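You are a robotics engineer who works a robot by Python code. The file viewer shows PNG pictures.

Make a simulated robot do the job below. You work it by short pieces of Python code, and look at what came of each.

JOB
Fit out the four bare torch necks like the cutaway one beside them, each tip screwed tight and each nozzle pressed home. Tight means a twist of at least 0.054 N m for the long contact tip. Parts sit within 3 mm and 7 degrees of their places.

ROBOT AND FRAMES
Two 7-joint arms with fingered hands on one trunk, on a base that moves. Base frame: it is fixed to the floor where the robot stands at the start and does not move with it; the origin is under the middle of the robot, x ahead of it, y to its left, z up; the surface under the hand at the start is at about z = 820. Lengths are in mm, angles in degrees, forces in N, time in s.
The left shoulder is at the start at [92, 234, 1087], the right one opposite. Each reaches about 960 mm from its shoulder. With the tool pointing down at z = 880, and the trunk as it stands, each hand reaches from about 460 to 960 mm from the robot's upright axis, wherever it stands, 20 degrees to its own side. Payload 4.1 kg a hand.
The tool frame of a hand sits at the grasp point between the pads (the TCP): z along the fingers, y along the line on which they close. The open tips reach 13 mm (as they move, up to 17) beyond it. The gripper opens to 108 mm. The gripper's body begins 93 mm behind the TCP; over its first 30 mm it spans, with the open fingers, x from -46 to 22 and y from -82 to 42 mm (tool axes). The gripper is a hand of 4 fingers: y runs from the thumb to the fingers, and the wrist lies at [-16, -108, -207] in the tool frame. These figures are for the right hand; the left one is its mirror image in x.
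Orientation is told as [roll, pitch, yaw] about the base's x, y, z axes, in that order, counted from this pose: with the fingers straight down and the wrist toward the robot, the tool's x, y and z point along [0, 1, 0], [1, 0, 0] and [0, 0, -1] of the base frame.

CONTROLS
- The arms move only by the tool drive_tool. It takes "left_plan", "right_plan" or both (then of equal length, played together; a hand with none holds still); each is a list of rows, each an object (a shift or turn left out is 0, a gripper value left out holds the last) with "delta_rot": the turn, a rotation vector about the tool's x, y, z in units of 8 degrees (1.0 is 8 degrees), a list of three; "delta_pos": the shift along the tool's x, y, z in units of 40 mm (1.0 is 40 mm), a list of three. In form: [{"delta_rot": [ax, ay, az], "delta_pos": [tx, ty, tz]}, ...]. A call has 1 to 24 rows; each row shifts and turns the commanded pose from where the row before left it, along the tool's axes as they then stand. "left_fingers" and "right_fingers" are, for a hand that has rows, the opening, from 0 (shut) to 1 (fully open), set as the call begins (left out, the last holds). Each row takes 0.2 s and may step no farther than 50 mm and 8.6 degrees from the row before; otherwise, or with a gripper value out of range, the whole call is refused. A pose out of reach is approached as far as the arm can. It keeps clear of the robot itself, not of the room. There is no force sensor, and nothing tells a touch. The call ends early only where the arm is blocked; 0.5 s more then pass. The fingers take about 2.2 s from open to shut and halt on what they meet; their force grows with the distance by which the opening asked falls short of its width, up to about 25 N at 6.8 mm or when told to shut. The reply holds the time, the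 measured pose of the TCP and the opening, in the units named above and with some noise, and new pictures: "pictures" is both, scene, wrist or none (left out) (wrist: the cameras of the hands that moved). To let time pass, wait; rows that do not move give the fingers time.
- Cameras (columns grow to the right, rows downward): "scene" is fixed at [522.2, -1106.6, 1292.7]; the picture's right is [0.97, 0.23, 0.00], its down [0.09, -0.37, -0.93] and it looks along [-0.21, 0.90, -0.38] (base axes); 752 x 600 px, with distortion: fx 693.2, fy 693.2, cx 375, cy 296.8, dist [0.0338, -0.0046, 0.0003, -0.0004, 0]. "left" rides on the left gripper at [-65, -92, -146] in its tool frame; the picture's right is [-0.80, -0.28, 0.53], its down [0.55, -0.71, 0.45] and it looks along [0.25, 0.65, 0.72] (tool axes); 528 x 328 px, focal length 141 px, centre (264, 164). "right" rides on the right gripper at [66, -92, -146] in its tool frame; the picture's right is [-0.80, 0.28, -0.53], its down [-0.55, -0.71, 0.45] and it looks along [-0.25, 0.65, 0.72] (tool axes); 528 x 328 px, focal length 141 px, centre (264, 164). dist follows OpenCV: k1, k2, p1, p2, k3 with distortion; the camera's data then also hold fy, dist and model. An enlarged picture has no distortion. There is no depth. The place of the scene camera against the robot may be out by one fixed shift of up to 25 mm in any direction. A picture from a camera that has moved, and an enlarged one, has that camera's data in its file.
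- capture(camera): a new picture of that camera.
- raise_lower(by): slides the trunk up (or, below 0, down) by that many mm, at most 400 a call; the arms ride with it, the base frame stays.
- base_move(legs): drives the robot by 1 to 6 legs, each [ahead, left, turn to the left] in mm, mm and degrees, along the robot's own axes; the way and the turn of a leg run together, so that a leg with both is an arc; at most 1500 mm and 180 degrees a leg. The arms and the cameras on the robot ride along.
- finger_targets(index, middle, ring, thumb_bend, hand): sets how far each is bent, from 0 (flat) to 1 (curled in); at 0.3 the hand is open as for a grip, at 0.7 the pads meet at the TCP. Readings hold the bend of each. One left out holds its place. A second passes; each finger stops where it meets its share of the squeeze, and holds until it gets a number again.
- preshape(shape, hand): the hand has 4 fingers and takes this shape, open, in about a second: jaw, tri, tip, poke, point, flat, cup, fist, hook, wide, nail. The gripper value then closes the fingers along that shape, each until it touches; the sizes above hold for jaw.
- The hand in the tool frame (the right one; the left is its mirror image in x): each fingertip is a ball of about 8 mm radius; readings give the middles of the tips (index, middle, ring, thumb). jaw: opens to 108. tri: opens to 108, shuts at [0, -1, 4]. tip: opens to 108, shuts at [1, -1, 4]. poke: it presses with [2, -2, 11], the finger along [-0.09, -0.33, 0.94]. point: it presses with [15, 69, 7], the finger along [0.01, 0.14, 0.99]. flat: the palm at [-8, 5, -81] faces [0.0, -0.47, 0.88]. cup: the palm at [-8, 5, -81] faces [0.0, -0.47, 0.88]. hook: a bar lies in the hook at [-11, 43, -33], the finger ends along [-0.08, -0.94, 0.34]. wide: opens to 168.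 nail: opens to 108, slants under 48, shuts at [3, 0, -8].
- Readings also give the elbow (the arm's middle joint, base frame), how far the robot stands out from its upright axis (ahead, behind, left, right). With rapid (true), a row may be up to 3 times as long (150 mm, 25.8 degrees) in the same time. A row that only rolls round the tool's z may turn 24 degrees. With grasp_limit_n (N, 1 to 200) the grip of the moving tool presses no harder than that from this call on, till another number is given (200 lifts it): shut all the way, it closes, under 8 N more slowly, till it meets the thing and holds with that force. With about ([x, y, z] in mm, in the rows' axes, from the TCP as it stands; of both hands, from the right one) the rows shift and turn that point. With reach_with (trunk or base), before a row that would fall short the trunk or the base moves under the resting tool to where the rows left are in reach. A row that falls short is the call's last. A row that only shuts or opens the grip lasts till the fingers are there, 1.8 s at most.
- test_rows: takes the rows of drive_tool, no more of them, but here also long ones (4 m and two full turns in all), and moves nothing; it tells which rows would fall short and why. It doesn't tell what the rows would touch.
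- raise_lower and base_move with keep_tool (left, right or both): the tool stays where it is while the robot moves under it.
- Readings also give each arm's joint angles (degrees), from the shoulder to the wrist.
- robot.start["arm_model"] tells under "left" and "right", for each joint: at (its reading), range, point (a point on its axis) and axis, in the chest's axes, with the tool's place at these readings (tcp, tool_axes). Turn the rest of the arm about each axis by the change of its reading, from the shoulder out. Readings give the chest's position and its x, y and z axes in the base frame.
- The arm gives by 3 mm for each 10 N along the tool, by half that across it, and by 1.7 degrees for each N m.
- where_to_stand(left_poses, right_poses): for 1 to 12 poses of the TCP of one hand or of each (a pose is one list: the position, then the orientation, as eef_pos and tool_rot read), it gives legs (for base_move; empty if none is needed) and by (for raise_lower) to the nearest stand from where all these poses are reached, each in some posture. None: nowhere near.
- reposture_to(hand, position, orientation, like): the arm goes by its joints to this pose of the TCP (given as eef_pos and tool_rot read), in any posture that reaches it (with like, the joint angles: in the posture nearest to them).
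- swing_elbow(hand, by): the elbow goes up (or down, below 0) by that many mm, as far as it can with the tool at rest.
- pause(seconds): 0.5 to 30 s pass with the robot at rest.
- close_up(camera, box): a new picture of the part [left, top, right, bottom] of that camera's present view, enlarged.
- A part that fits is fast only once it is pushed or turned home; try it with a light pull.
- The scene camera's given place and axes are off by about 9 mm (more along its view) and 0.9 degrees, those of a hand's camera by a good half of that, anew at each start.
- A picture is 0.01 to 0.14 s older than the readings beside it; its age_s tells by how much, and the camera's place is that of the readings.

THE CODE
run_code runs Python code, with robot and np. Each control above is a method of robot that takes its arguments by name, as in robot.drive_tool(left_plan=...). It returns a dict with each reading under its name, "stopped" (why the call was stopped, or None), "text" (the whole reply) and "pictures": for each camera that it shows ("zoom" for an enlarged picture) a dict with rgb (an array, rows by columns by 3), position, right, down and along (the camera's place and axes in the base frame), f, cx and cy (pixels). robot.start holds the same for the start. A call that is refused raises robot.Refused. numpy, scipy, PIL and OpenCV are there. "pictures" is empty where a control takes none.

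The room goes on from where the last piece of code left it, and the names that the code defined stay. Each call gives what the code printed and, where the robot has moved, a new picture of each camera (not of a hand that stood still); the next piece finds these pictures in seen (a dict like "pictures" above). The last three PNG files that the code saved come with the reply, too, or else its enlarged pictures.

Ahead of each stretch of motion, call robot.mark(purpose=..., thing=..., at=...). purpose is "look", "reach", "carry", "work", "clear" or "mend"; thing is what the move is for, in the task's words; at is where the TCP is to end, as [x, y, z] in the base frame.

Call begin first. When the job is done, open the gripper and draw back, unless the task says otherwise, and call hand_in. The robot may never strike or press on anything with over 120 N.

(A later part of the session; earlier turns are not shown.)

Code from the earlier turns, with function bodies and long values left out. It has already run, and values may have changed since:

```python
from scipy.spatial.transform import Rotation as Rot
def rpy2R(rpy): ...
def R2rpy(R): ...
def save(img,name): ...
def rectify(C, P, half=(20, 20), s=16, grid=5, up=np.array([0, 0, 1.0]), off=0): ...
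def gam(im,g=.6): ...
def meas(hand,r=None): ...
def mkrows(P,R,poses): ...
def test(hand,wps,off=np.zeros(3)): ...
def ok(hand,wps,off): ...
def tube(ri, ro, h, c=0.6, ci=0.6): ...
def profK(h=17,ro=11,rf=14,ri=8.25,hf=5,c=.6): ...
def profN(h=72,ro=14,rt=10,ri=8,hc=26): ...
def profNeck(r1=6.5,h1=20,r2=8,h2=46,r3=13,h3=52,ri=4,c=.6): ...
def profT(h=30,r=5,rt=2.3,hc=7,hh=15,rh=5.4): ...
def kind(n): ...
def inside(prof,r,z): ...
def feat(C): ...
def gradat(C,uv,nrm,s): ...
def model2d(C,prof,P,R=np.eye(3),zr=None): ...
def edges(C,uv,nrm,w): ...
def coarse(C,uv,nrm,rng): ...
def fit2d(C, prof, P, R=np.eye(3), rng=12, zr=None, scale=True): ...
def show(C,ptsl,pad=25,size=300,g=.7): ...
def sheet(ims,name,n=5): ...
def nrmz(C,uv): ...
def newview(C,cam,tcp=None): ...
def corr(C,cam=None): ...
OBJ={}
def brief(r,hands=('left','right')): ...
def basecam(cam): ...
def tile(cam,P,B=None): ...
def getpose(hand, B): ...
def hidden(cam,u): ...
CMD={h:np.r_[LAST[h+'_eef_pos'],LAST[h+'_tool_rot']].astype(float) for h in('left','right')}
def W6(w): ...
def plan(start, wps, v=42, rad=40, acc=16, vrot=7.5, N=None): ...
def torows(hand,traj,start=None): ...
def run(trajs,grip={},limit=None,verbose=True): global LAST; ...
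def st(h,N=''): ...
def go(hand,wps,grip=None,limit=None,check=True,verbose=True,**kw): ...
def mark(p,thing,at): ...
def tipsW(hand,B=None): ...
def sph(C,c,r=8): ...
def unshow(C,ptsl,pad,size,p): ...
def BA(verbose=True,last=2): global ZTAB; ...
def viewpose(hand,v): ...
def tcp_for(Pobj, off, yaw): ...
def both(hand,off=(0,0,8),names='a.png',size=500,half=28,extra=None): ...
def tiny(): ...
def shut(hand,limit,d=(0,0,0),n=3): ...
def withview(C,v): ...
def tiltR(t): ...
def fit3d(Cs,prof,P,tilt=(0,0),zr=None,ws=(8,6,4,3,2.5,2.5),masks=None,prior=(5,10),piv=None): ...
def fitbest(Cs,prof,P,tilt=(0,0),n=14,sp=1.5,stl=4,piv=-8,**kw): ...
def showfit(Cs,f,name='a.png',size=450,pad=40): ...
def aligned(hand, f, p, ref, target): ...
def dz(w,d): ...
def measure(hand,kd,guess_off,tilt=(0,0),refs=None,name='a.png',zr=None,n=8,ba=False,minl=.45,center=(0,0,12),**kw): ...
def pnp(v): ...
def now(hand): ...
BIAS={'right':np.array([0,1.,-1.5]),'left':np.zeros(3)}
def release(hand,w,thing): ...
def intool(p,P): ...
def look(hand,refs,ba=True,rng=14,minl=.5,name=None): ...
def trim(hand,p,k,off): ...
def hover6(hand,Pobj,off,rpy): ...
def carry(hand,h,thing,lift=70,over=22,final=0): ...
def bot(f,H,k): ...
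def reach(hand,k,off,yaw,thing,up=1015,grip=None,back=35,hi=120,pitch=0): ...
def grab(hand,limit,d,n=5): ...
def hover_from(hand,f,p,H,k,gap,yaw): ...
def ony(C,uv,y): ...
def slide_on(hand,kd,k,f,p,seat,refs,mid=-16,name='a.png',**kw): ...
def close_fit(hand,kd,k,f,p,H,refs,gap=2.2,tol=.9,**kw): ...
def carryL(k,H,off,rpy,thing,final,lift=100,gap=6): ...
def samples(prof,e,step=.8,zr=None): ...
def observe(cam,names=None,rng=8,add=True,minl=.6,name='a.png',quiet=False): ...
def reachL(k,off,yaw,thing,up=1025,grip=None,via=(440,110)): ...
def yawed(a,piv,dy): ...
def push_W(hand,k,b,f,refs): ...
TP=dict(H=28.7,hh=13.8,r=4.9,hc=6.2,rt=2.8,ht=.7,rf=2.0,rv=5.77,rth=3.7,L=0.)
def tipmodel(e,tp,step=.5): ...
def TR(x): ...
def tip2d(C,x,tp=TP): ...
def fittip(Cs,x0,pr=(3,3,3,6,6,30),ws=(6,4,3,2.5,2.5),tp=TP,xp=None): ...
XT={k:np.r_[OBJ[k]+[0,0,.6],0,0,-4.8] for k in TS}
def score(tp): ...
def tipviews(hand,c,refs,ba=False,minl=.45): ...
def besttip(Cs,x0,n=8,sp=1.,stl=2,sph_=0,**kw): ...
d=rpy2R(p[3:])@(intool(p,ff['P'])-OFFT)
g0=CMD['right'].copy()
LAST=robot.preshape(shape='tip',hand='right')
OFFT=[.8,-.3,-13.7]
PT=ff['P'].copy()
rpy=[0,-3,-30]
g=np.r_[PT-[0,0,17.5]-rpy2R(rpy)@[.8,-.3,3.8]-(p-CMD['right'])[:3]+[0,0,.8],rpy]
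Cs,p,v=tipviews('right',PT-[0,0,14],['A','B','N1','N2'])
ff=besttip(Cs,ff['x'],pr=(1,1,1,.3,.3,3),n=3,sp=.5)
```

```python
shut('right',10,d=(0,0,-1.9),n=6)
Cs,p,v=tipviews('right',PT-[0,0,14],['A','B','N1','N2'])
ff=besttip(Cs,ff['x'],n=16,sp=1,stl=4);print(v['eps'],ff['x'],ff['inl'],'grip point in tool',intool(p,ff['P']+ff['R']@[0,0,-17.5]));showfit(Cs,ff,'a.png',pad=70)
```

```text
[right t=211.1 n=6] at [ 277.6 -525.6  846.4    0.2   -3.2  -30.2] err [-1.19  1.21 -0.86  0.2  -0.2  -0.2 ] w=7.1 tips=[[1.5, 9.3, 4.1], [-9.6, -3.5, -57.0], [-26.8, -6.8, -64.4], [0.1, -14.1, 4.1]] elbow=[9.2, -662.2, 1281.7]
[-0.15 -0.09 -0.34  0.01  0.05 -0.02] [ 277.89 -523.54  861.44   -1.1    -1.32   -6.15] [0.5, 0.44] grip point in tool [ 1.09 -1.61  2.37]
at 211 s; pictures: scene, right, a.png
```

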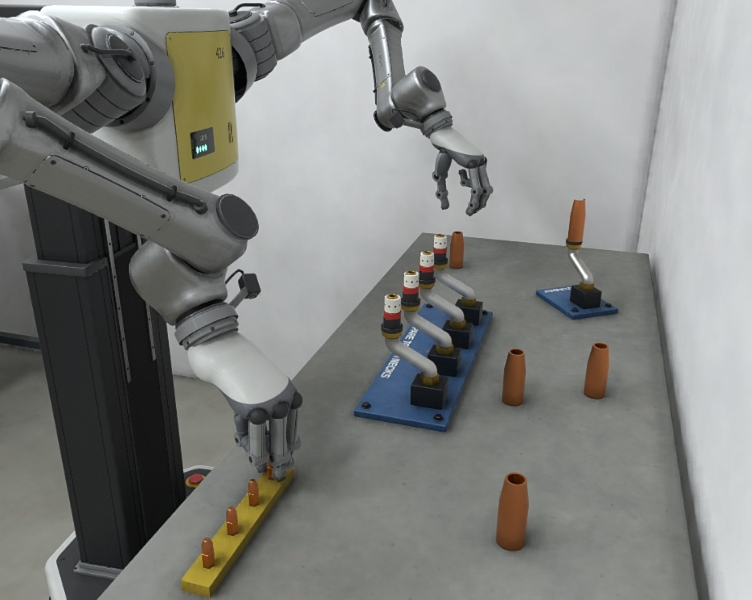

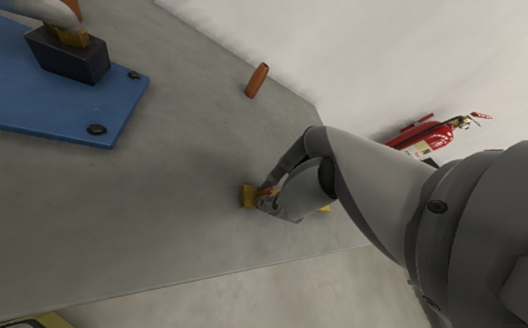

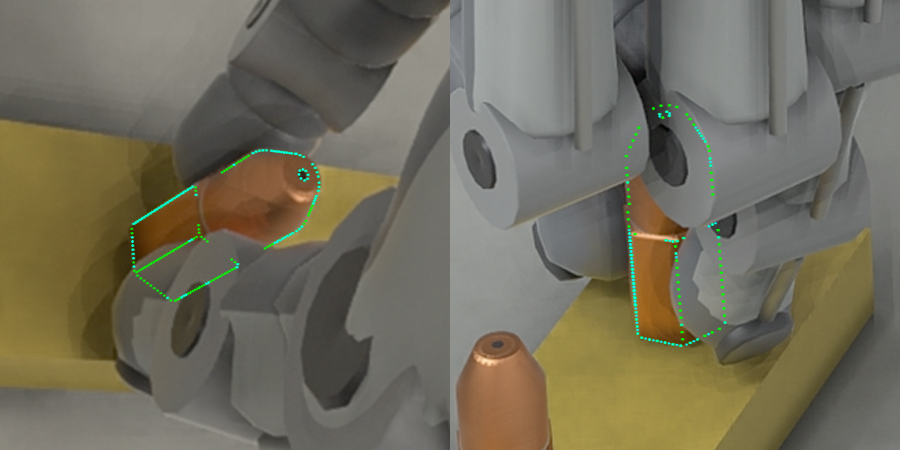

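```python
offT=intool(p,ff['P']);print(offT)
BIAS['right']=np.array([-1.,1.3,-2.])
h=hover6('right',OBJ['D']+[0,0,28.3+12+7],offT,[0,-3,25]);mark('carry','long contact tip',dz(h,-12));c=CMD['right'].copy()
go('right',[dz(c,16),dz(c,100),[305,-400,1050,0,-3,-5],np.r_[h[0]-15,h[1]-70,1055,h[3:]],dz(h,20),h],rad=[2,60,80,50,14,0],v=[8,32,42,42,32,12])
REFR=['A','B','C','D','N2','N3','N4']
Cs,p,v=tipviews('right',CMD['right'][:3]-[0,0,8],REFR,ba=True)
x0=np.r_[p[:3]+rpy2R(p[3:])@offT,0,0,55]
ff=besttip(Cs,x0,n=16,sp=1,stl=4,sph_=10);print(len(v['obs']),v['eps'],ff['x'],ff['inl']);showfit(Cs,ff,'a.png',pad=90)
save(gam(rectify(Cs[1],ff['P']-[0,0,28],(16,30),12),.8),'b.png')
```

```text
[  1.2   -1.17 -15.13]
[right t=216.4 n=20] at [ 392.8  -55.9 1003.2   -0.1   -3.3   24.7] err [-0.   -0.49 -2.78 -0.1  -0.3  -0.3 ] w=6.5 tips=[[2.6, 8.6, 5.0], [-8.3, -2.5, -63.0], [-28.1, -4.9, -70.9], [-0.6, -13.5, 3.0]] elbow=[320.8, -450.7, 1184.4]
6 [ 0.08  0.11  0.33  0.09 -0.05 -0.04] [ 392.54  -54.1  1017.72   -1.65    1.34   43.14] [0.55, 0.66]
at 216 s; pictures: scene, right, a.png, b.png
```

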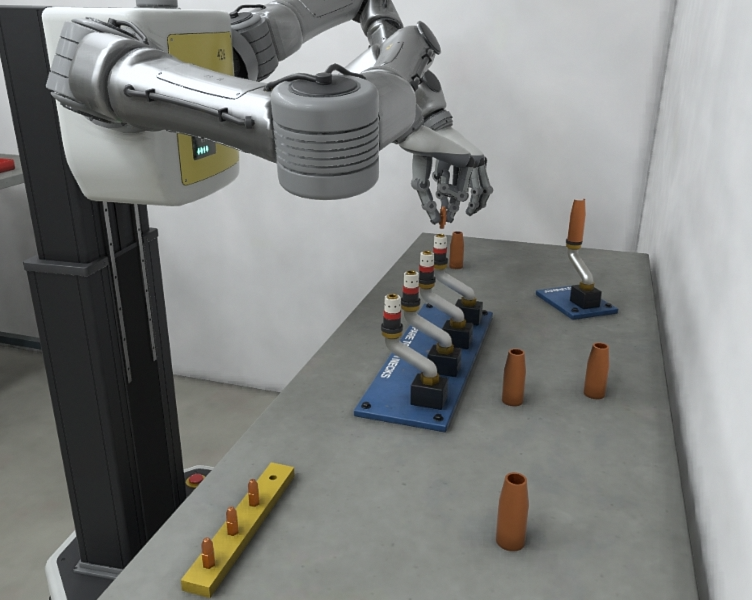

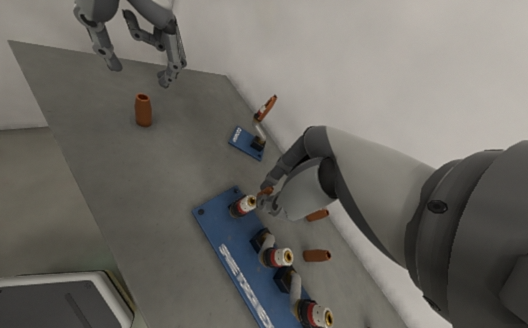

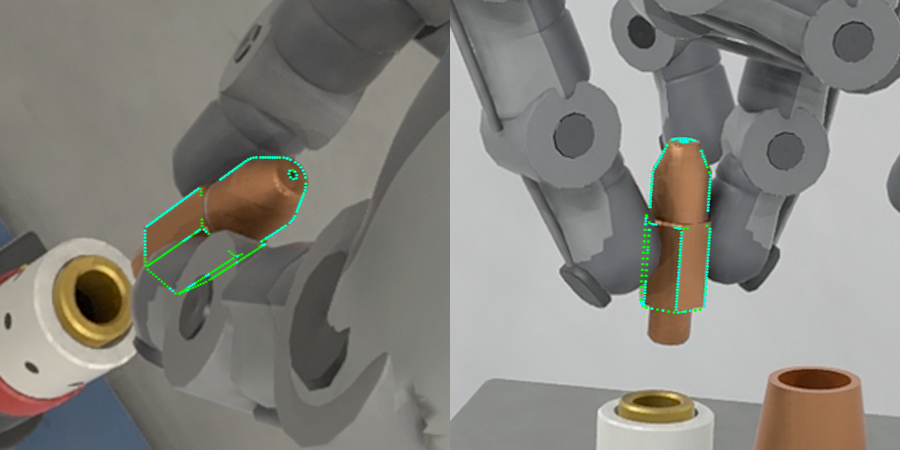

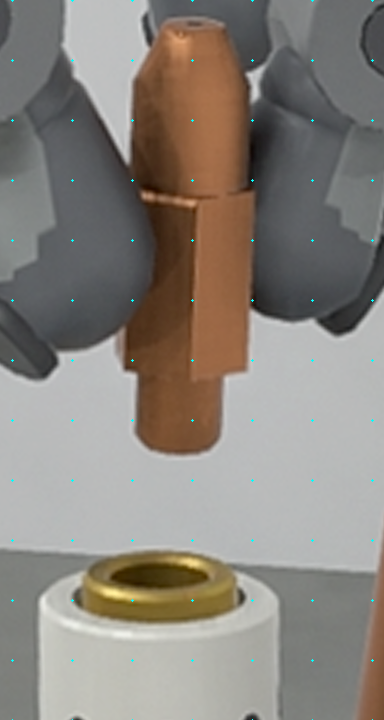

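```python
TP.update(L=6.3,rth=3.6);LT=TP['H']+TP['L']
def mtip(x0,k,refs=None,n=8,name='a.png',hand='right',sp=.7,stl=2,sph_=8,**kw):
    Cs,p,v=tipviews(hand,np.array(x0[:3])-[0,0,20],refs or REFR)
    ff=besttip(Cs,x0,n=n,sp=sp,stl=stl,sph_=sph_,**kw);ff['off']=intool(p,ff['P']);ff['Cs']=Cs
    b=ff['P']+ff['R']@[0,0,-LT]-OBJ[k]
    print(f"refs {len(v['obs'])} tool-cmd {p-CMD[hand]} | top {ff['P']-OBJ[k]} tilt {ff['tilt']} phi {ff['phi']:.1f} inl {ff['inl']} end {b} gap {ff['P'][2]-OBJ[k][2]-TP['H']:.2f} in tool {ff['off']}")
    if name: showfit(Cs,ff,name,pad=50,size=400)
    return ff,p,b
def predict(ff,p,c0,hand='right'):
    # tip pose after the command went from c0 to CMD, if it rode along
    c1=CMD[hand];dR=rpy2R(c1[3:])@rpy2R(c0[3:]).T;P=p[:3]+(c1-c0)[:3]+dR@(ff['P']-p[:3]);R=dR@TR(ff['x'])
    ax=np.cross([0,0,1],R[:,2]);t=np.degrees(ax/np.linalg.norm(ax)*np.arcsin(np.linalg.norm(ax)))[:2];Z=tiltR(t).T@R
    return np.r_[P,t,np.degrees(np.arctan2(Z[1,0],Z[0,0]))]
ff,p,b=mtip(ff['x'],'D',name=None)
c0=CMD['right'].copy();a=aligned('right',ff,p,[0,0,-LT],OBJ['D']);go('right',[dz(a,2.6)],v=5,verbose=False)
ff,p,b=mtip(predict(ff,p,c0),'D')
```

```text
refs 6 tool-cmd [ 0.56 -0.11 -3.49 -0.17 -0.28 -0.35] | top [ 3.06 -0.24 45.98] tilt [-1.68  1.79] phi 44.2 inl [0.52, 0.69] end [ 1.97 -1.25 11.43] gap 17.70 in tool [  1.59   0.75 -15.19]
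refs 6 tool-cmd [-0.49  0.31 -2.32 -0.31 -0.24  0.02] | top [-1.24  0.31 38.34] tilt [ 0.6 -0.3] phi 45.0 inl [0.52, 0.65] end [-1.05  0.68  3.76] gap 10.06 in tool [  1.54   0.54 -15.2 ]
at 217 s; pictures: scene, right, a.png
```

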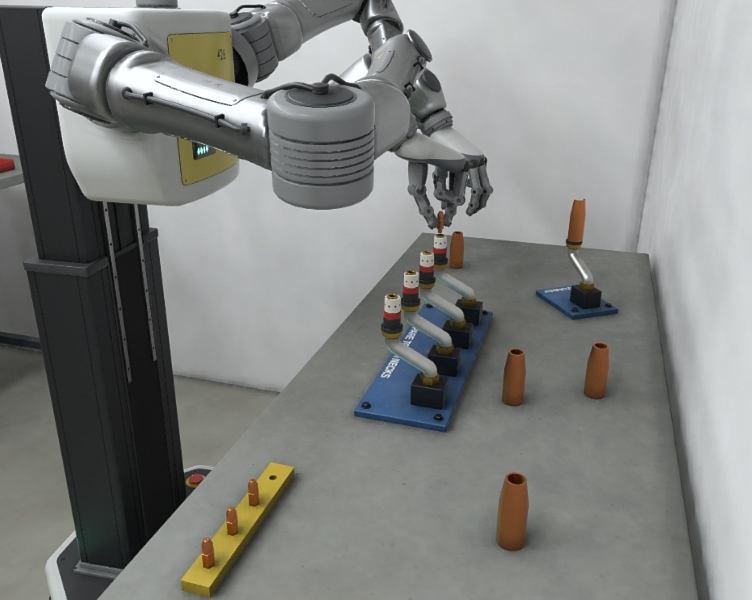

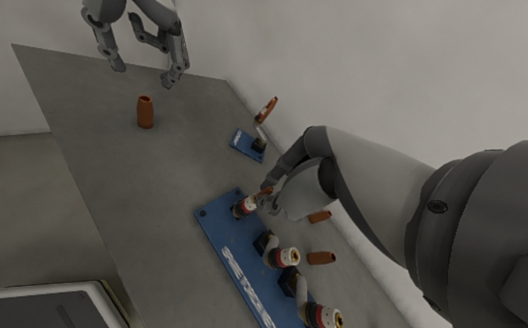

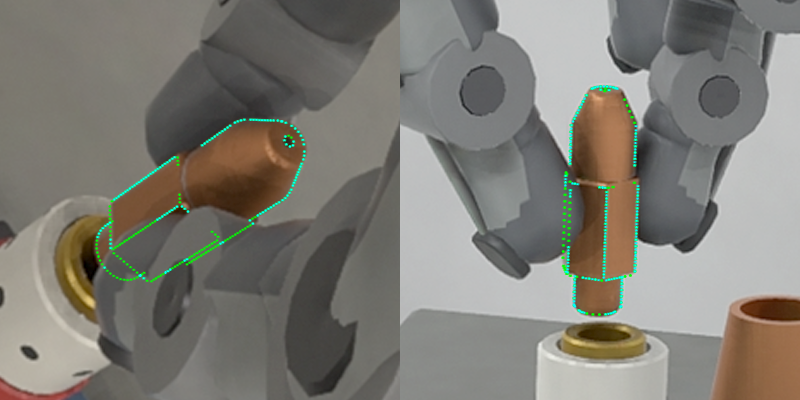

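```python
def step(d,ff,p,k,v=2.5,**kw):
    c0=CMD['right'].copy();a=c0.copy();a[:3]+=d;go('right',[a],v=v,verbose=False);return mtip(predict(ff,p,c0),k,**kw)
ff,p,b=step(-b+[0,0,1.3],ff,p,'D',name=None)
assert np.hypot(*b[:2])<1.0
ff,p,b=step(-b+[0,0,-2.5],ff,p,'D',v=1.5)
```

```text
refs 6 tool-cmd [-0.74  0.54 -2.35 -0.28 -0.2   0.01] | top [-0.4  -0.06 35.85] tilt [ 0.   -0.29] phi 44.7 inl [0.48, 0.63] end [-0.22 -0.06  1.27] gap 7.57 in tool [  1.6    0.6  -15.21]
refs 6 tool-cmd [-0.62  0.36 -1.66 -0.27 -0.22  0.03] | top [ 0.1   0.19 33.44] tilt [-0.46 -0.38] phi 44.0 inl [0.45, 0.71] end [ 0.33 -0.08 -1.14] gap 5.16 in tool [  1.88   0.96 -15.84]
at 219 s; pictures: scene, right, a.png
```

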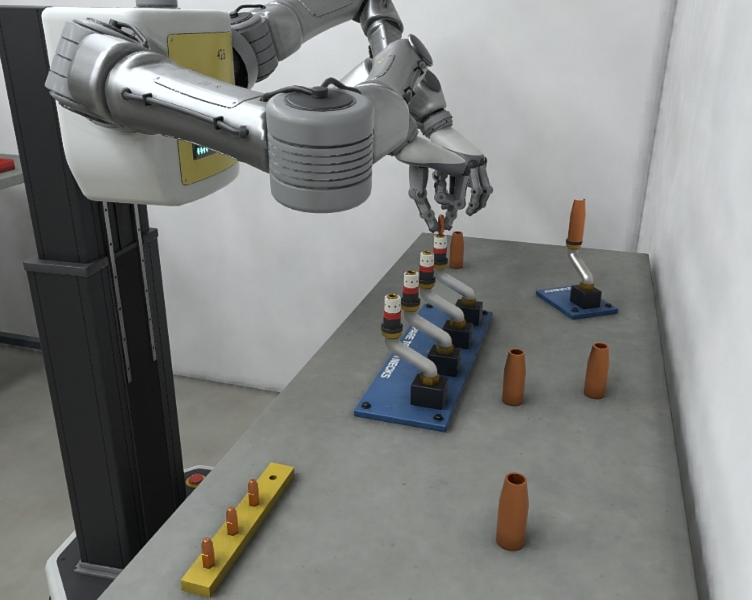

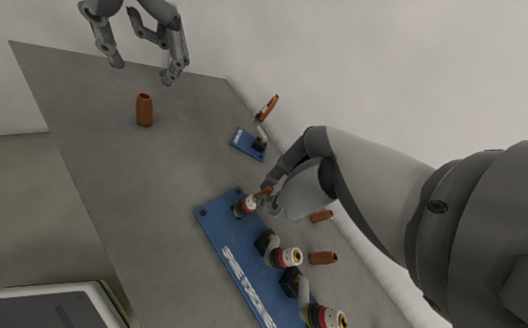

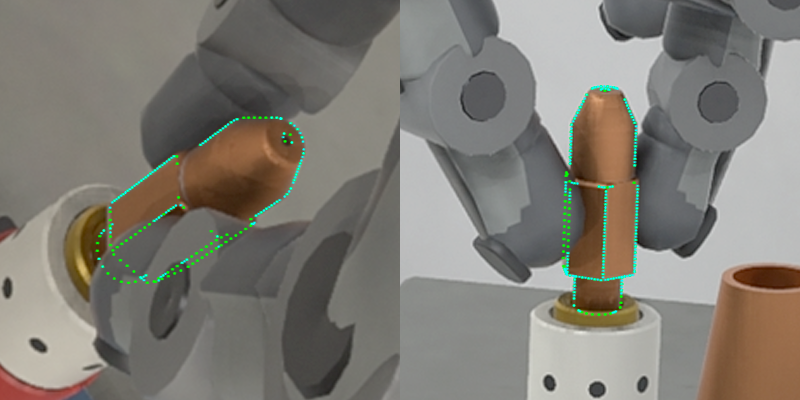

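```python
def turn_traj(piv,dy,dzz,rate=8.2,shift=(0,0),hand='right'):
    c=CMD[hand].copy();n=int(np.ceil(abs(dy)/rate));w=np.ones(n+1)
    w[0]=w[-1]=.5;s=np.cumsum(w)/w.sum()
    return np.array([yawed(c,piv,dy*t)+np.r_[np.array(shift)*t,dzz*t,0,0,0] for t in s])
def pivot(k,p,hand='right'): return OBJ[k]+(CMD[hand]-p)[:3]
mark('work','long contact tip',CMD['right'])
c0=CMD['right'].copy()
run({'right':turn_traj(pivot('D',p),-60,-.5)})
x=predict(ff,p,c0);x[:2]=OBJ['D'][:2]
ff,p,b=mtip(x,'D',n=12)
```

```text
[right t=221.3 n=9] at [388.6 -55.2 989.1   1.   -5.9 -35.1] err [-1.22  0.75 -1.35  0.23 -0.56 -0.04] w=6.1 tips=[[2.6, 8.6, 5.0], [-8.3, -2.5, -63.0], [-28.1, -4.9, -70.9], [-0.5, -11.8, 2.5]] elbow=[361.0, -314.0, 1242.5]
refs 2 tool-cmd [-0.69  0.79 -0.68  0.26 -0.47 -0.2 ] | top [ 0.12  0.22 33.34] tilt [-1.01 -0.48] phi -21.9 inl [0.49, 0.55] end [ 0.41 -0.39 -1.23] gap 5.06 in tool [  1.82   1.07 -15.24]
at 221 s; pictures: scene, right, a.png
```

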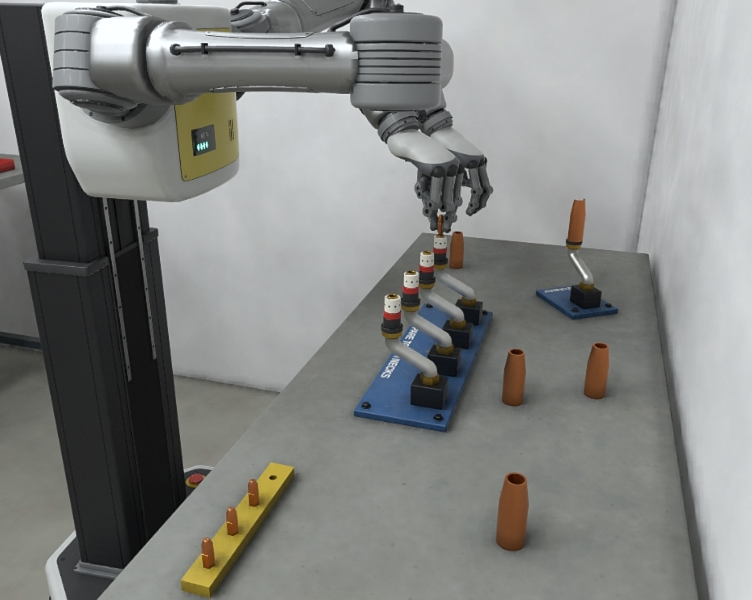

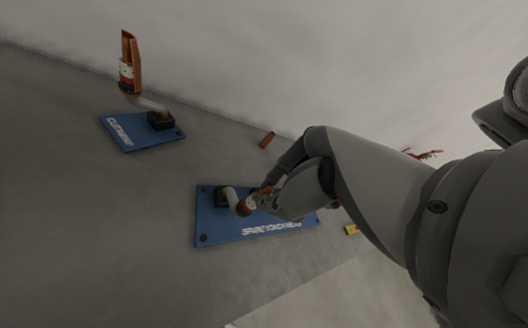

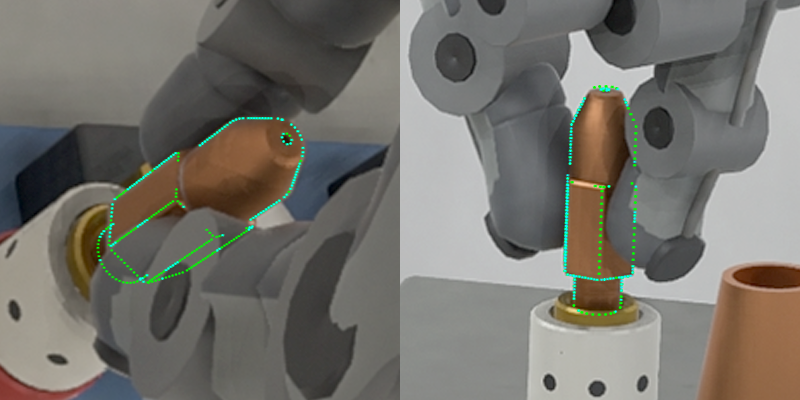

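```python
c0=CMD['right'].copy();t=turn_traj(pivot('D',p),-120,-1.3)
print(robot.test_rows(right_plan=torows('right',t))['text'].split('\n')[0])
run({'right':t})
x=predict(ff,p,c0);x[:2]=OBJ['D'][:2];x[2]=ff['x'][2]-.4
ff,p,b=mtip(x,'D',n=12);print(LAST['right_joint angles'])
```

```text
every row is in reach
[right t=225.0 n=16] at [ 388.1  -53.2  987.6    1.2   -5.2 -155.5] err [-1.15  0.43 -1.55  0.43  0.14 -0.44] w=6.1 tips=[[1.2, 8.6, 5.1], [-8.3, -2.5, -63.0], [-28.1, -4.9, -70.9], [1.3, -12.1, 2.4]] elbow=[353.5, -258.4, 1309.6]
refs 4 tool-cmd [-0.85  1.05 -1.32  0.45  0.22 -0.6 ] | top [ 0.25  0.   32.94] tilt [-0.1   0.16] phi -144.8 inl [0.43, 0.74] end [ 0.16 -0.06 -1.64] gap 4.66 in tool [  2.06   0.78 -16.79]
[102.7, 22.0, -110.7, 70.3, -40.8, 98.5, 29.6]
at 225 s; pictures: scene, right, a.png
```

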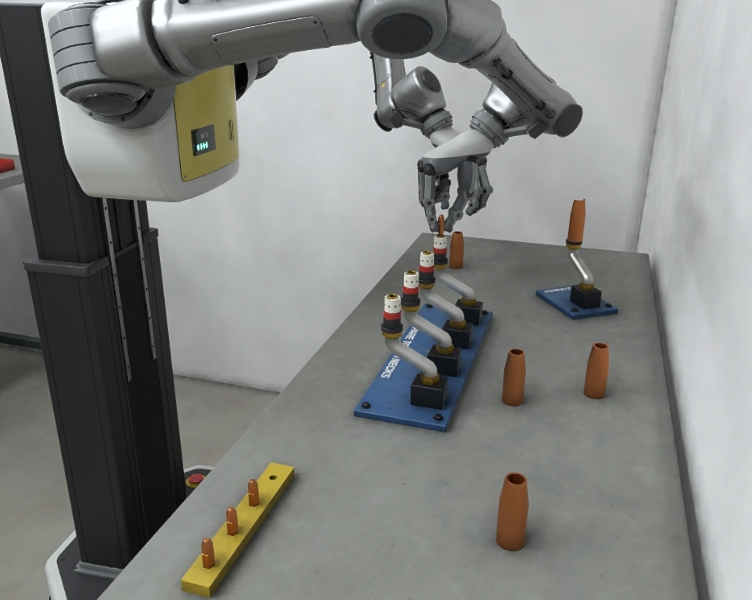

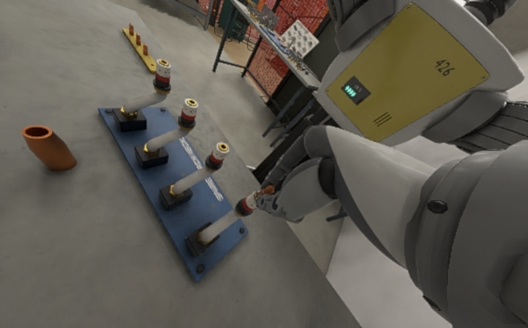

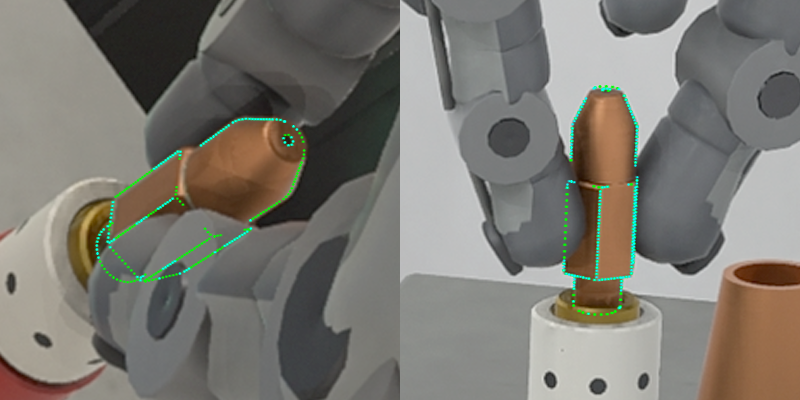

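```python
c0=CMD['right'].copy();go('right',[dz(c0,3.2)],v=2.5,verbose=False)
ff,p,b=mtip(ff['x'],'D',n=8)
```

```text
refs 5 tool-cmd [-0.38  1.63 -3.78  0.63  0.04 -0.4 ] | top [ 0.26  0.22 32.89] tilt [-0.27  0.1 ] phi -144.7 inl [0.45, 0.72] end [ 0.19  0.05 -1.69] gap 4.61 in tool [  2.24   1.33 -15.94]
at 226 s; pictures: scene, a.png
```

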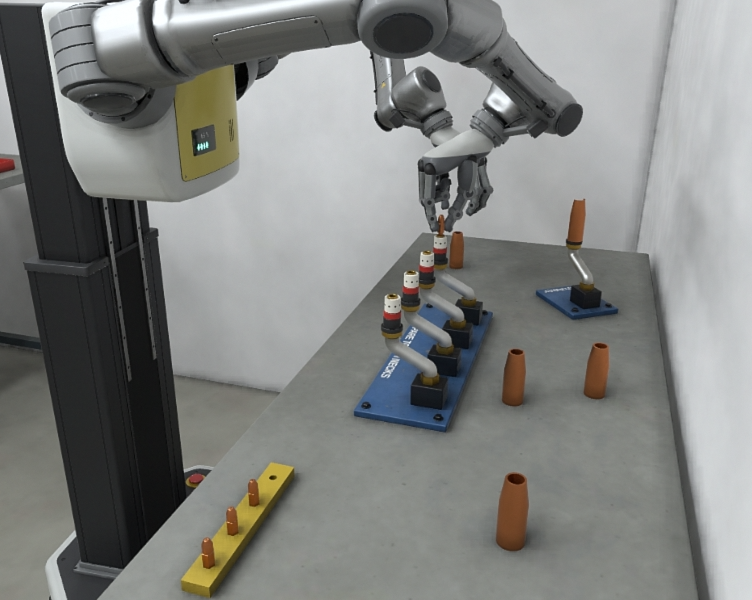

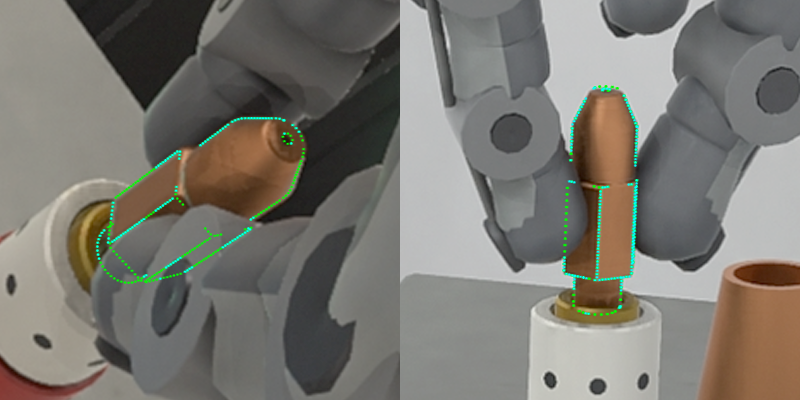

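```python
c0=CMD['right'].copy();go('right',[dz(c0,2.5)],v=2.5,verbose=False)
ff,p,b=mtip(ff['x'],'D',n=8,name=None);print(LAST['chest position']);tiny()
```

```text
refs 4 tool-cmd [-0.75  1.38 -5.6   0.59 -0.02 -0.39] | top [ 0.2   0.41 32.91] tilt [-0.89 -0.02] phi -145.1 inl [0.5, 0.73] end [ 0.22 -0.13 -1.67] gap 4.63 in tool [  1.95   0.82 -15.34]
[-110.1, -48.1, 1213.7]
at 227 s; pictures: scene
```

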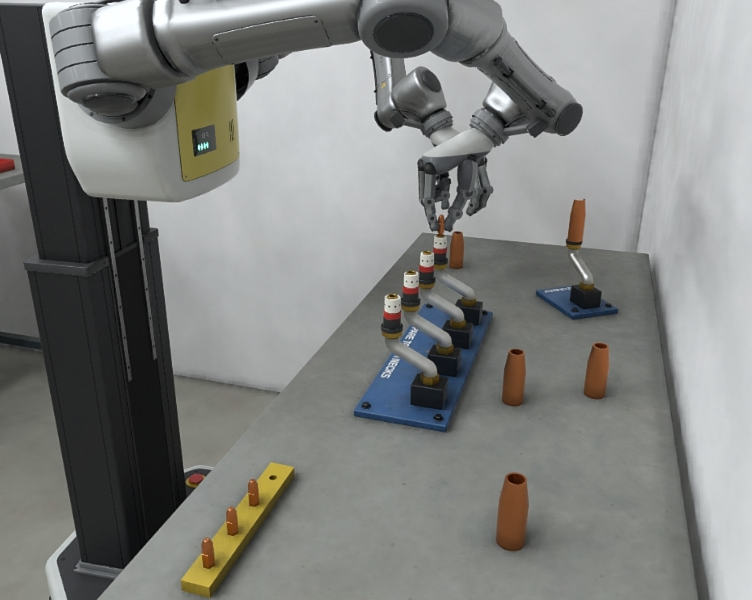

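```python
GP=np.array([1.4,-1.2,3.8]);GH=17.5
def scr_pose(k,top,yaw,bias):
    return np.r_[np.r_[OBJ[k][:2],top-GH]-bias-rpy2R([0,0,yaw])@GP,0,0,yaw]
def ramp(total,rate):
    n=int(np.ceil(abs(total)/rate));w=np.ones(n+1);w[0]=w[-1]=.5;return total*w/w.sum()
def roll(dy,grip=None,limit=None,rate=18,first=None,wait=True):
    # pure rolls about the pinch axis (tool vertical); dy = change of base yaw
    global LAST
    c=CMD['right'].copy();rows=[{'delta_pos':[0,0,0],'delta_rot':[0,0,0]}] if (wait and grip is not None) else []
    ab=np.array([GP[0],GP[1],0.])
    for w in (first if first is not None else []):
        R0_,R1_=rpy2R(c[3:]),rpy2R(w[3:]);rows+=mkrows(c[:3]+R0_@ab,R0_,[(w[:3]+R1_@ab,R1_)]);c=np.array(w)
    rows+=[{'delta_rot':[0,0,float(-a/8)]} for a in ramp(dy,rate)]
    kw=dict(right_plan=rows,about=[float(x) for x in ab])
    if grip is not None: kw['right_fingers']=grip/108
    if limit: kw['grasp_limit_n']=limit
    t0=LAST['time_s'];LAST=robot.drive_tool(**kw)
    R=rpy2R(c[3:]);pv=c[:3]+R@ab;R2=R@Rot.from_euler('z',-dy,degrees=True).as_matrix();e=R2rpy(R2);e[2]=c[5]+dy+((e[2]-c[5]-dy+180)%360-180)
    CMD['right']=np.r_[pv-R2@ab,e]
    if LAST['stopped'] or 'short' in LAST['text']: print('!!!',LAST['text']);raise RuntimeError('stopped')
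    return round(LAST['time_s']-t0,1)
bias=np.array([-.6,.6,-2.6])
s0=scr_pose('D',ff['P'][2],CMD['right'][5]+7,bias);print(CMD['right'],s0)
print(roll(5-s0[5],grip=22,first=[s0]));st('right')
ff,p,b=mtip(ff['x'],'D',n=6);print('grip point',intool(p,ff['P']-[0,0,GH]))
```

```text
[ 389.25  -53.63  994.85    0.77   -5.34 -155.06] [ 388.36  -53.88  993.53    0.      0.   -148.06]
Traceback (most recent call last):
  File "code90", line 25, in <module>
    print(roll(5-s0[5],grip=22,first=[s0]));st('right')
          ~~~~^^^^^^^^^^^^^^^^^^^^^^^^^^^^
  File "code90", line 18, in roll
    t0=LAST['time_s'];LAST=robot.drive_tool(**kw)
                           ~~~~~~~~~~~~~~~~^^^^^^
Refused: row 2 steps farther than a row can; nothing moved
at 227 s; pictures: scene
```

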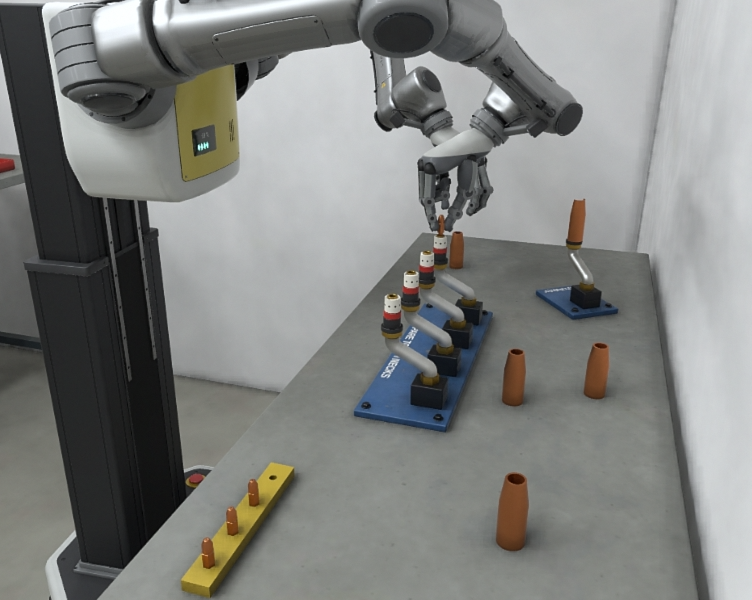

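```python
s0=scr_pose('D',ff['P'][2],CMD['right'][5]+5,bias)
print(roll(5-s0[5],grip=22,first=[s0]));st('right')
ff,p,b=mtip(ff['x'],'D',n=6);print('grip point',intool(p,ff['P']-[0,0,GH]))
```

```text
3.7
[right t=230.3 n=] at [390.3 -53.7 991.9  -0.5  -0.2   5.4] err [-1.14  2.03 -1.63 -0.5  -0.2   0.4 ] w=23.3 tips=[[-0.4, 18.8, 3.4], [-9.0, -3.8, -50.4], [-26.7, -7.1, -60.4], [-0.9, -19.2, 2.2]] elbow=[311.3, -324.8, 1422.6]
refs 6 tool-cmd [-1.38  0.66 -2.52 -0.39 -0.25  0.36] | top [ 0.17  0.03 32.68] tilt [0.38 0.06] phi -145.0 inl [0.68, 0.86] end [ 0.13  0.26 -1.9 ] gap 4.40 in tool [  1.2   -0.19 -13.4 ]
grip point [ 1.32 -0.27  4.1 ]
at 230 s; pictures: scene, right, a.png
```

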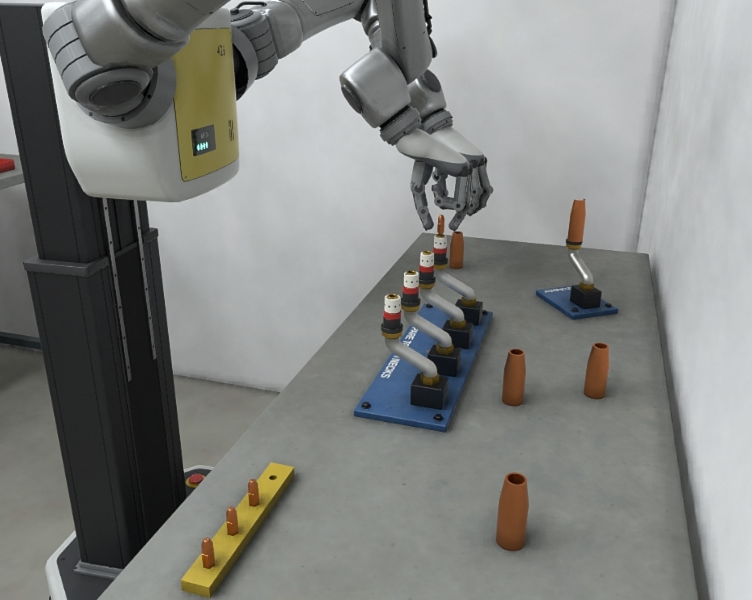

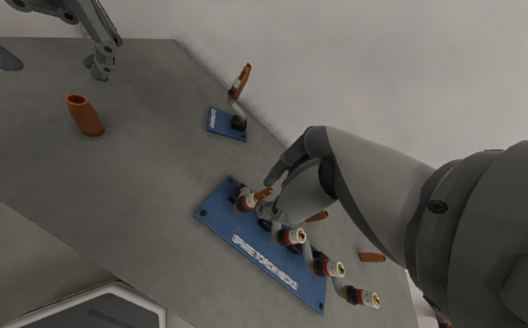

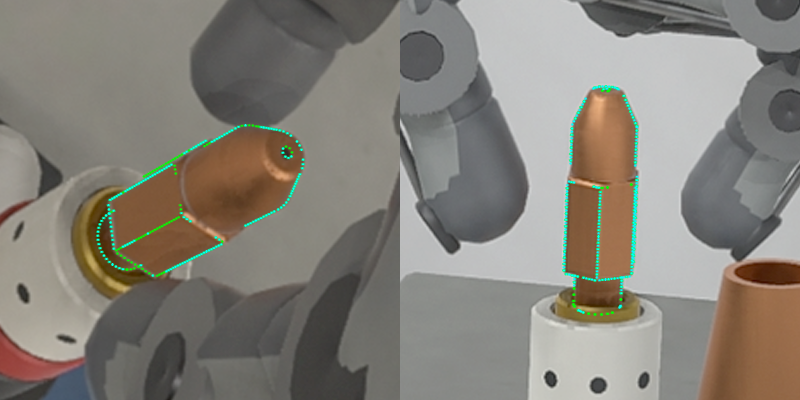

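```python
print(roll(-180,grip=0,limit=10,rate=16));st('right');print(LAST['right_joint angles'])
x=ff['x'].copy();x[2]-=.55
ff,p,b=mtip(x,'D',n=6,name='b.png',sph_=25);print('grip point',intool(p,ff['P']-[0,0,GH]))
s0=scr_pose('D',ff['P'][2],CMD['right'][5]+7,np.array([-1,.7,-2.5]))
print(roll(5-s0[5],grip=22,first=[s0],rate=20));st('right')
ff,p,b=mtip(ff['x'],'D',n=6,sph_=25);print('grip point',intool(p,ff['P']-[0,0,GH]))
```

```text
4.1
[right t=234.4 n=] at [ 388.8  -51.4  989.9    0.6    0.3 -174.9] err [-0.    1.75 -3.63  0.6   0.3   0.1 ] w=10.1 tips=[[2.4, 8.8, 3.0], [-9.7, -2.9, -62.9], [-26.8, -4.0, -71.1], [0.2, -12.5, 3.3]] elbow=[348.1, -306.7, 1317.9]
[101.6, 29.0, -108.6, 77.5, -37.6, 86.5, 45.9]
refs 5 tool-cmd [-0.54  2.44 -3.19  0.7   0.33  0.08] | top [ 0.26 -0.16 32.4 ] tilt [0.61 0.07] phi -126.2 inl [0.54, 0.68] end [ 0.22  0.21 -2.18] gap 4.12 in tool [  3.58  -1.3  -13.73]
grip point [ 3.36 -1.2   3.77]
3.7
[right t=238.1 n=] at [390.8 -54.  990.5  -0.3  -0.3   5.2] err [-1.04  1.83 -2.42 -0.3  -0.3   0.2 ] w=25.3 tips=[[1.1, 18.7, 3.5], [-8.4, -4.4, -50.8], [-27.0, -7.4, -59.6], [0.0, -18.3, 3.3]] elbow=[311.5, -326.2, 1421.5]
refs 6 tool-cmd [-0.62  0.58 -2.66 -0.35 -0.21  0.14] | top [ 0.21 -0.04 32.15] tilt [-0.16 -0.12] phi -127.0 inl [0.71, 0.74] end [ 0.29 -0.13 -2.43] gap 3.87 in tool [  1.42  -1.3  -13.62]
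grip point [ 1.53 -1.37  3.88]
at 238 s; pictures: scene, b.png, a.png
```

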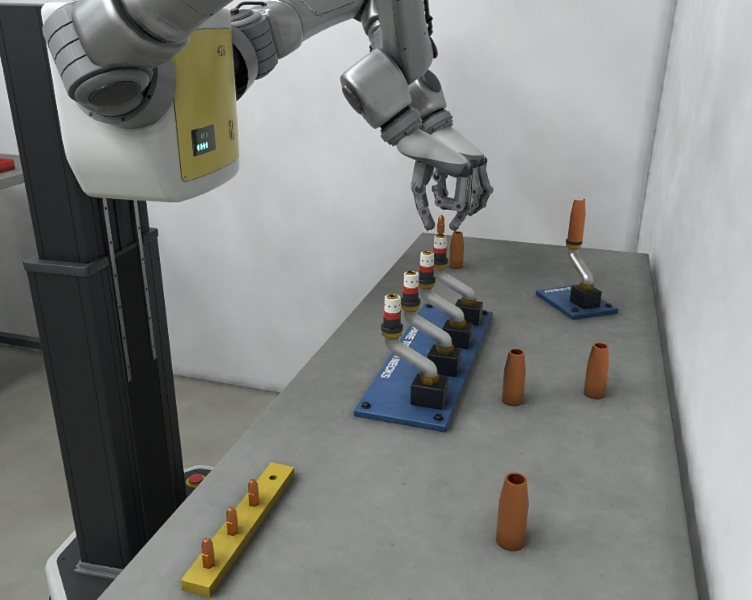

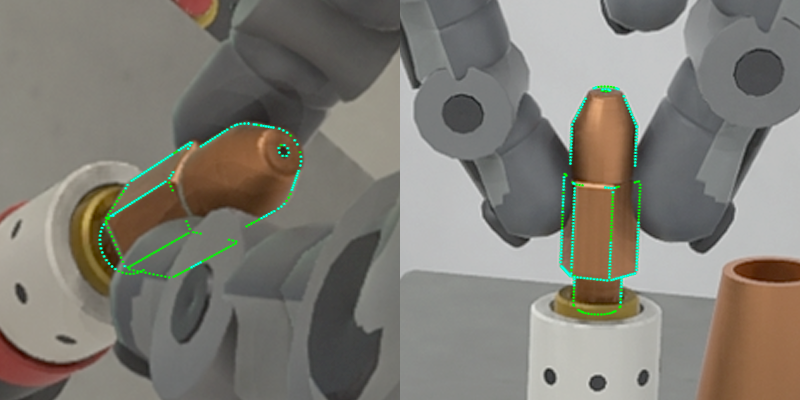

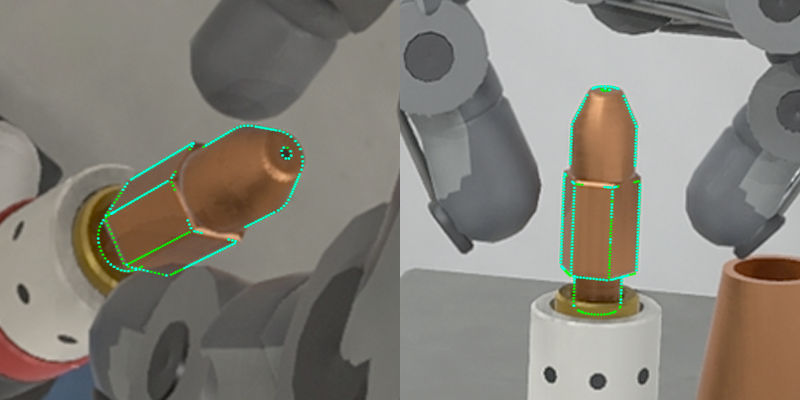

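```python
AB=np.array([.8,-1.2,0.])
def roll(dy,grip=None,limit=None,rate=18,first=None,wait=True,ab=None):
    global LAST
    ab=AB if ab is None else ab
    c=CMD['right'].copy();rows=[{'delta_pos':[0,0,0],'delta_rot':[0,0,0]}] if (wait and grip is not None) else []
    for w in (first if first is not None else []):
        R0_,R1_=rpy2R(c[3:]),rpy2R(w[3:]);rows+=mkrows(c[:3]+R0_@ab,R0_,[(w[:3]+R1_@ab,R1_)]);c=np.array(w)
    rows+=[{'delta_rot':[0,0,float(-a/8)]} for a in ramp(dy,rate)]
    kw=dict(right_plan=rows,about=[float(x) for x in ab])
    tx=robot.test_rows(right_plan=torows('right',[yawed(c,c[:3],dy*s) for s in np.linspace(.1,1,10)]))['text'].split('\n')[0]
    if not tx.startswith('every'): print(tx);raise RuntimeError('not in reach')
    if grip is not None: kw['right_fingers']=grip/108
    if limit: kw['grasp_limit_n']=limit
    t0=LAST['time_s'];LAST=robot.drive_tool(**kw)
    R=rpy2R(c[3:]);pv=c[:3]+R@ab;R2=R@Rot.from_euler('z',-dy,degrees=True).as_matrix();e=R2rpy(R2);e[2]=c[5]+dy+((e[2]-c[5]-dy+180)%360-180)
    CMD['right']=np.r_[pv-R2@ab,e]
    if LAST['stopped'] or 'short' in LAST['text']: print('!!!',LAST['text']);raise RuntimeError('stopped')
    return round(LAST['time_s']-t0,1)
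def back_to(k,top,yaw,bias):
    # open, and swing back so as to end centred on the tip at this yaw
    e=scr_pose(k,top,yaw,bias);R=rpy2R(e[3:]);c=CMD['right'];y0=c[5]+5;pv=e[:3]+R@AB
    s0=np.r_[pv-rpy2R([0,0,y0])@AB,0,0,y0]
    return roll(yaw-y0,grip=22,first=[s0],rate=20)
def onneck(ff,k,dzz=0,**kw):
    x=ff['x'].copy();x[:2]=OBJ[k][:2];x[2]+=dzz;x[3:5]=0
    Cs,p,v=tipviews('right',x[:3]-[0,0,20],REFR);best=None
    for ph in range(0,60,10):
        x[5]=ph;g=fittip(Cs,x,pr=(.4,.4,1.5,.3,.3,30),xp=x,ws=(4,3,2.5,2.5))
        if best is None or g['n']>best['n']: best=g
    ff=best;ff['Cs']=Cs;ff['gap']=ff['P'][2]-OBJ[k][2]-TP['H'];ff['gp']=intool(p,ff['P']-[0,0,GH])
    print(f"t={LAST['time_s']} yaw {CMD['right'][5]:.0f} bias {(p-CMD['right'])[:3]} gap {ff['gap']:.2f} phi {ff['phi']%60:.1f} inl {ff['inl']} xy {(ff['P']-OBJ[k])[:2]} grip pt {ff['gp']} w {LAST['right_grip_width']}")
    return ff,p
PITCH=1.22;YS=35;YE=-175
def rundown(k,ff,p,stop=.85,ys=YS):
    while ff['gap']>stop:
        g0=ff['gap'];dy=YE-CMD['right'][5]
        assert np.linalg.norm((ff['gp']-GP)[:2])<2.5 and abs(ff['gp'][2]-GP[2])<2.5
        bias=(p-CMD['right'])[:3]
        roll(dy,grip=0,limit=10,rate=16);adv=-dy/360*PITCH*.93
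        back_to(k,ff['P'][2]-adv,ys,bias);ff,p=onneck(ff,k,-adv)
        globals().update(ff=ff,p=p)
        assert g0-ff['gap']>.3*adv,'no advance'
    return ff,p
ff,p=onneck(ff,'D');ff,p=rundown('D',ff,p);showfit(ff['Cs'],ff,'a.png',pad=50,size=400)
```

```text
t=238.1 yaw 5 bias [-0.62  0.58 -2.66] gap 3.91 phi 53.3 inl [0.73, 0.75] xy [ 0.17 -0.02] grip pt [ 1.54 -1.41  3.84] w 25.3
t=246.8 yaw 35 bias [-0.75  2.32 -2.64] gap 3.26 phi 3.2 inl [0.62, 0.75] xy [0.18 0.13] grip pt [-0.05 -1.87  3.89] w 23.2
t=255.6 yaw 35 bias [-0.58  1.93 -2.93] gap 2.57 phi 38.1 inl [0.73, 0.76] xy [ 0.11 -0.08] grip pt [ 1.72 -1.08  3.52] w 20.2
t=264.4 yaw 35 bias [-1.41  1.31 -2.6 ] gap 1.87 phi 8.1 inl [0.64, 0.79] xy [ 0.17 -0.02] grip pt [ 1.36 -0.06  4.16] w 20.2
t=273.0 yaw 35 bias [-0.76  0.99 -1.95] gap 1.13 phi 1.6 inl [0.75, 0.79] xy [0.19 0.06] grip pt [ 2.04 -1.33  4.5 ] w 21.8
t=281.7 yaw 35 bias [-0.18  1.14 -1.97] gap 0.21 phi 29.7 inl [0.72, 0.7] xy [0.12 0.06] grip pt [ 1.64 -1.62  4.01] w 20.4
at 282 s; pictures: scene, right, a.png
```

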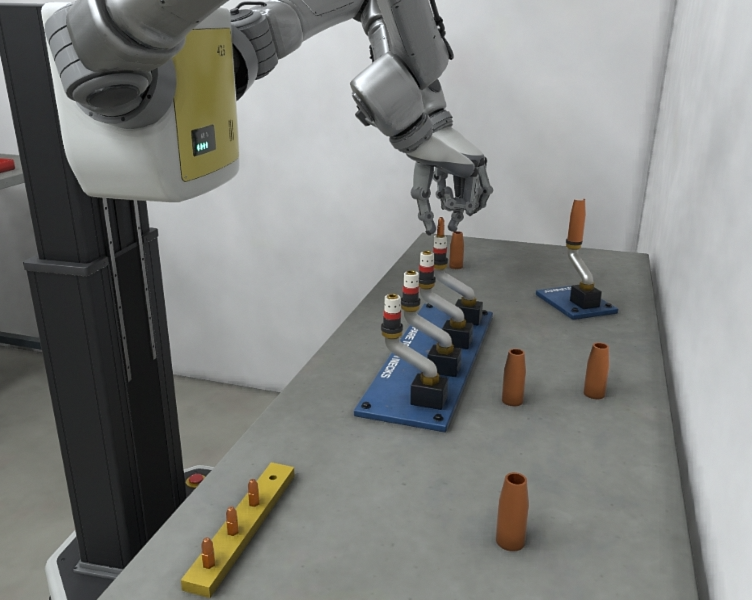

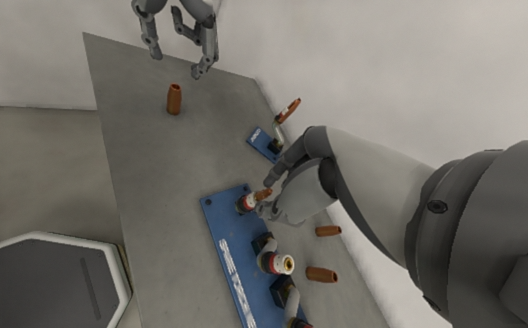

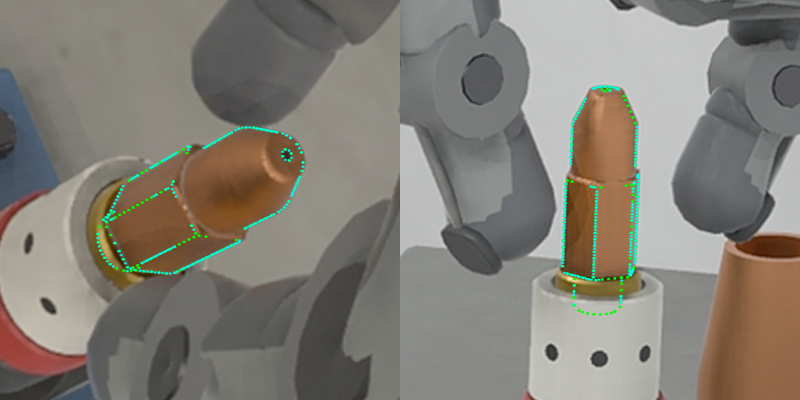

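```python
roll(-45,grip=0,limit=25,rate=12);st('right');ff,p=onneck(ff,'D',-.15);print('yaw err',p[5]-CMD['right'][5]);showfit(ff['Cs'],ff,'b.png',pad=50,size=300)
roll(-40,rate=10);st('right');ff,p=onneck(ff,'D');print('yaw err',p[5]-CMD['right'][5]);showfit(ff['Cs'],ff,'a.png',pad=50,size=400)
```

```text
[right t=284.2 n=] at [391.4 -54.9 985.4  -0.5  -0.3  -9.9] err [-0.27  1.42 -3.31 -0.5  -0.3   0.1 ] w=3.7 tips=[[1.3, 7.7, 4.5], [-8.9, -2.6, -62.9], [-27.4, -3.9, -71.0], [0.1, -12.7, 2.6]] elbow=[324.6, -315.8, 1394.2]
t=284.2 yaw -10 bias [-0.78  0.38 -2.92] gap 0.08 phi 49.4 inl [0.43, 0.55] xy [0.09 0.15] grip pt [ 2.03 -1.65  3.19] w 3.7
yaw err 0.1696110072529322
[right t=285.7 n=] at [388.7 -57.4 985.7   0.   -0.4 -49.7] err [-2.08 -0.65 -3.01  0.   -0.4   0.3 ] w=3.9 tips=[[1.3, 7.7, 4.5], [-9.9, -1.7, -64.0], [-27.4, -3.9, -71.0], [0.1, -12.7, 2.6]] elbow=[337.1, -263.2, 1369.6]
t=285.7 yaw -50 bias [-1.77  0.83 -2.64] gap 0.02 phi 8.1 inl [0.46, 0.49] xy [0.18 0.33] grip pt [ 2.09 -1.43  3.55] w 3.9
yaw err 0.16720264266454876
at 286 s; pictures: scene, right, b.png, a.png
```

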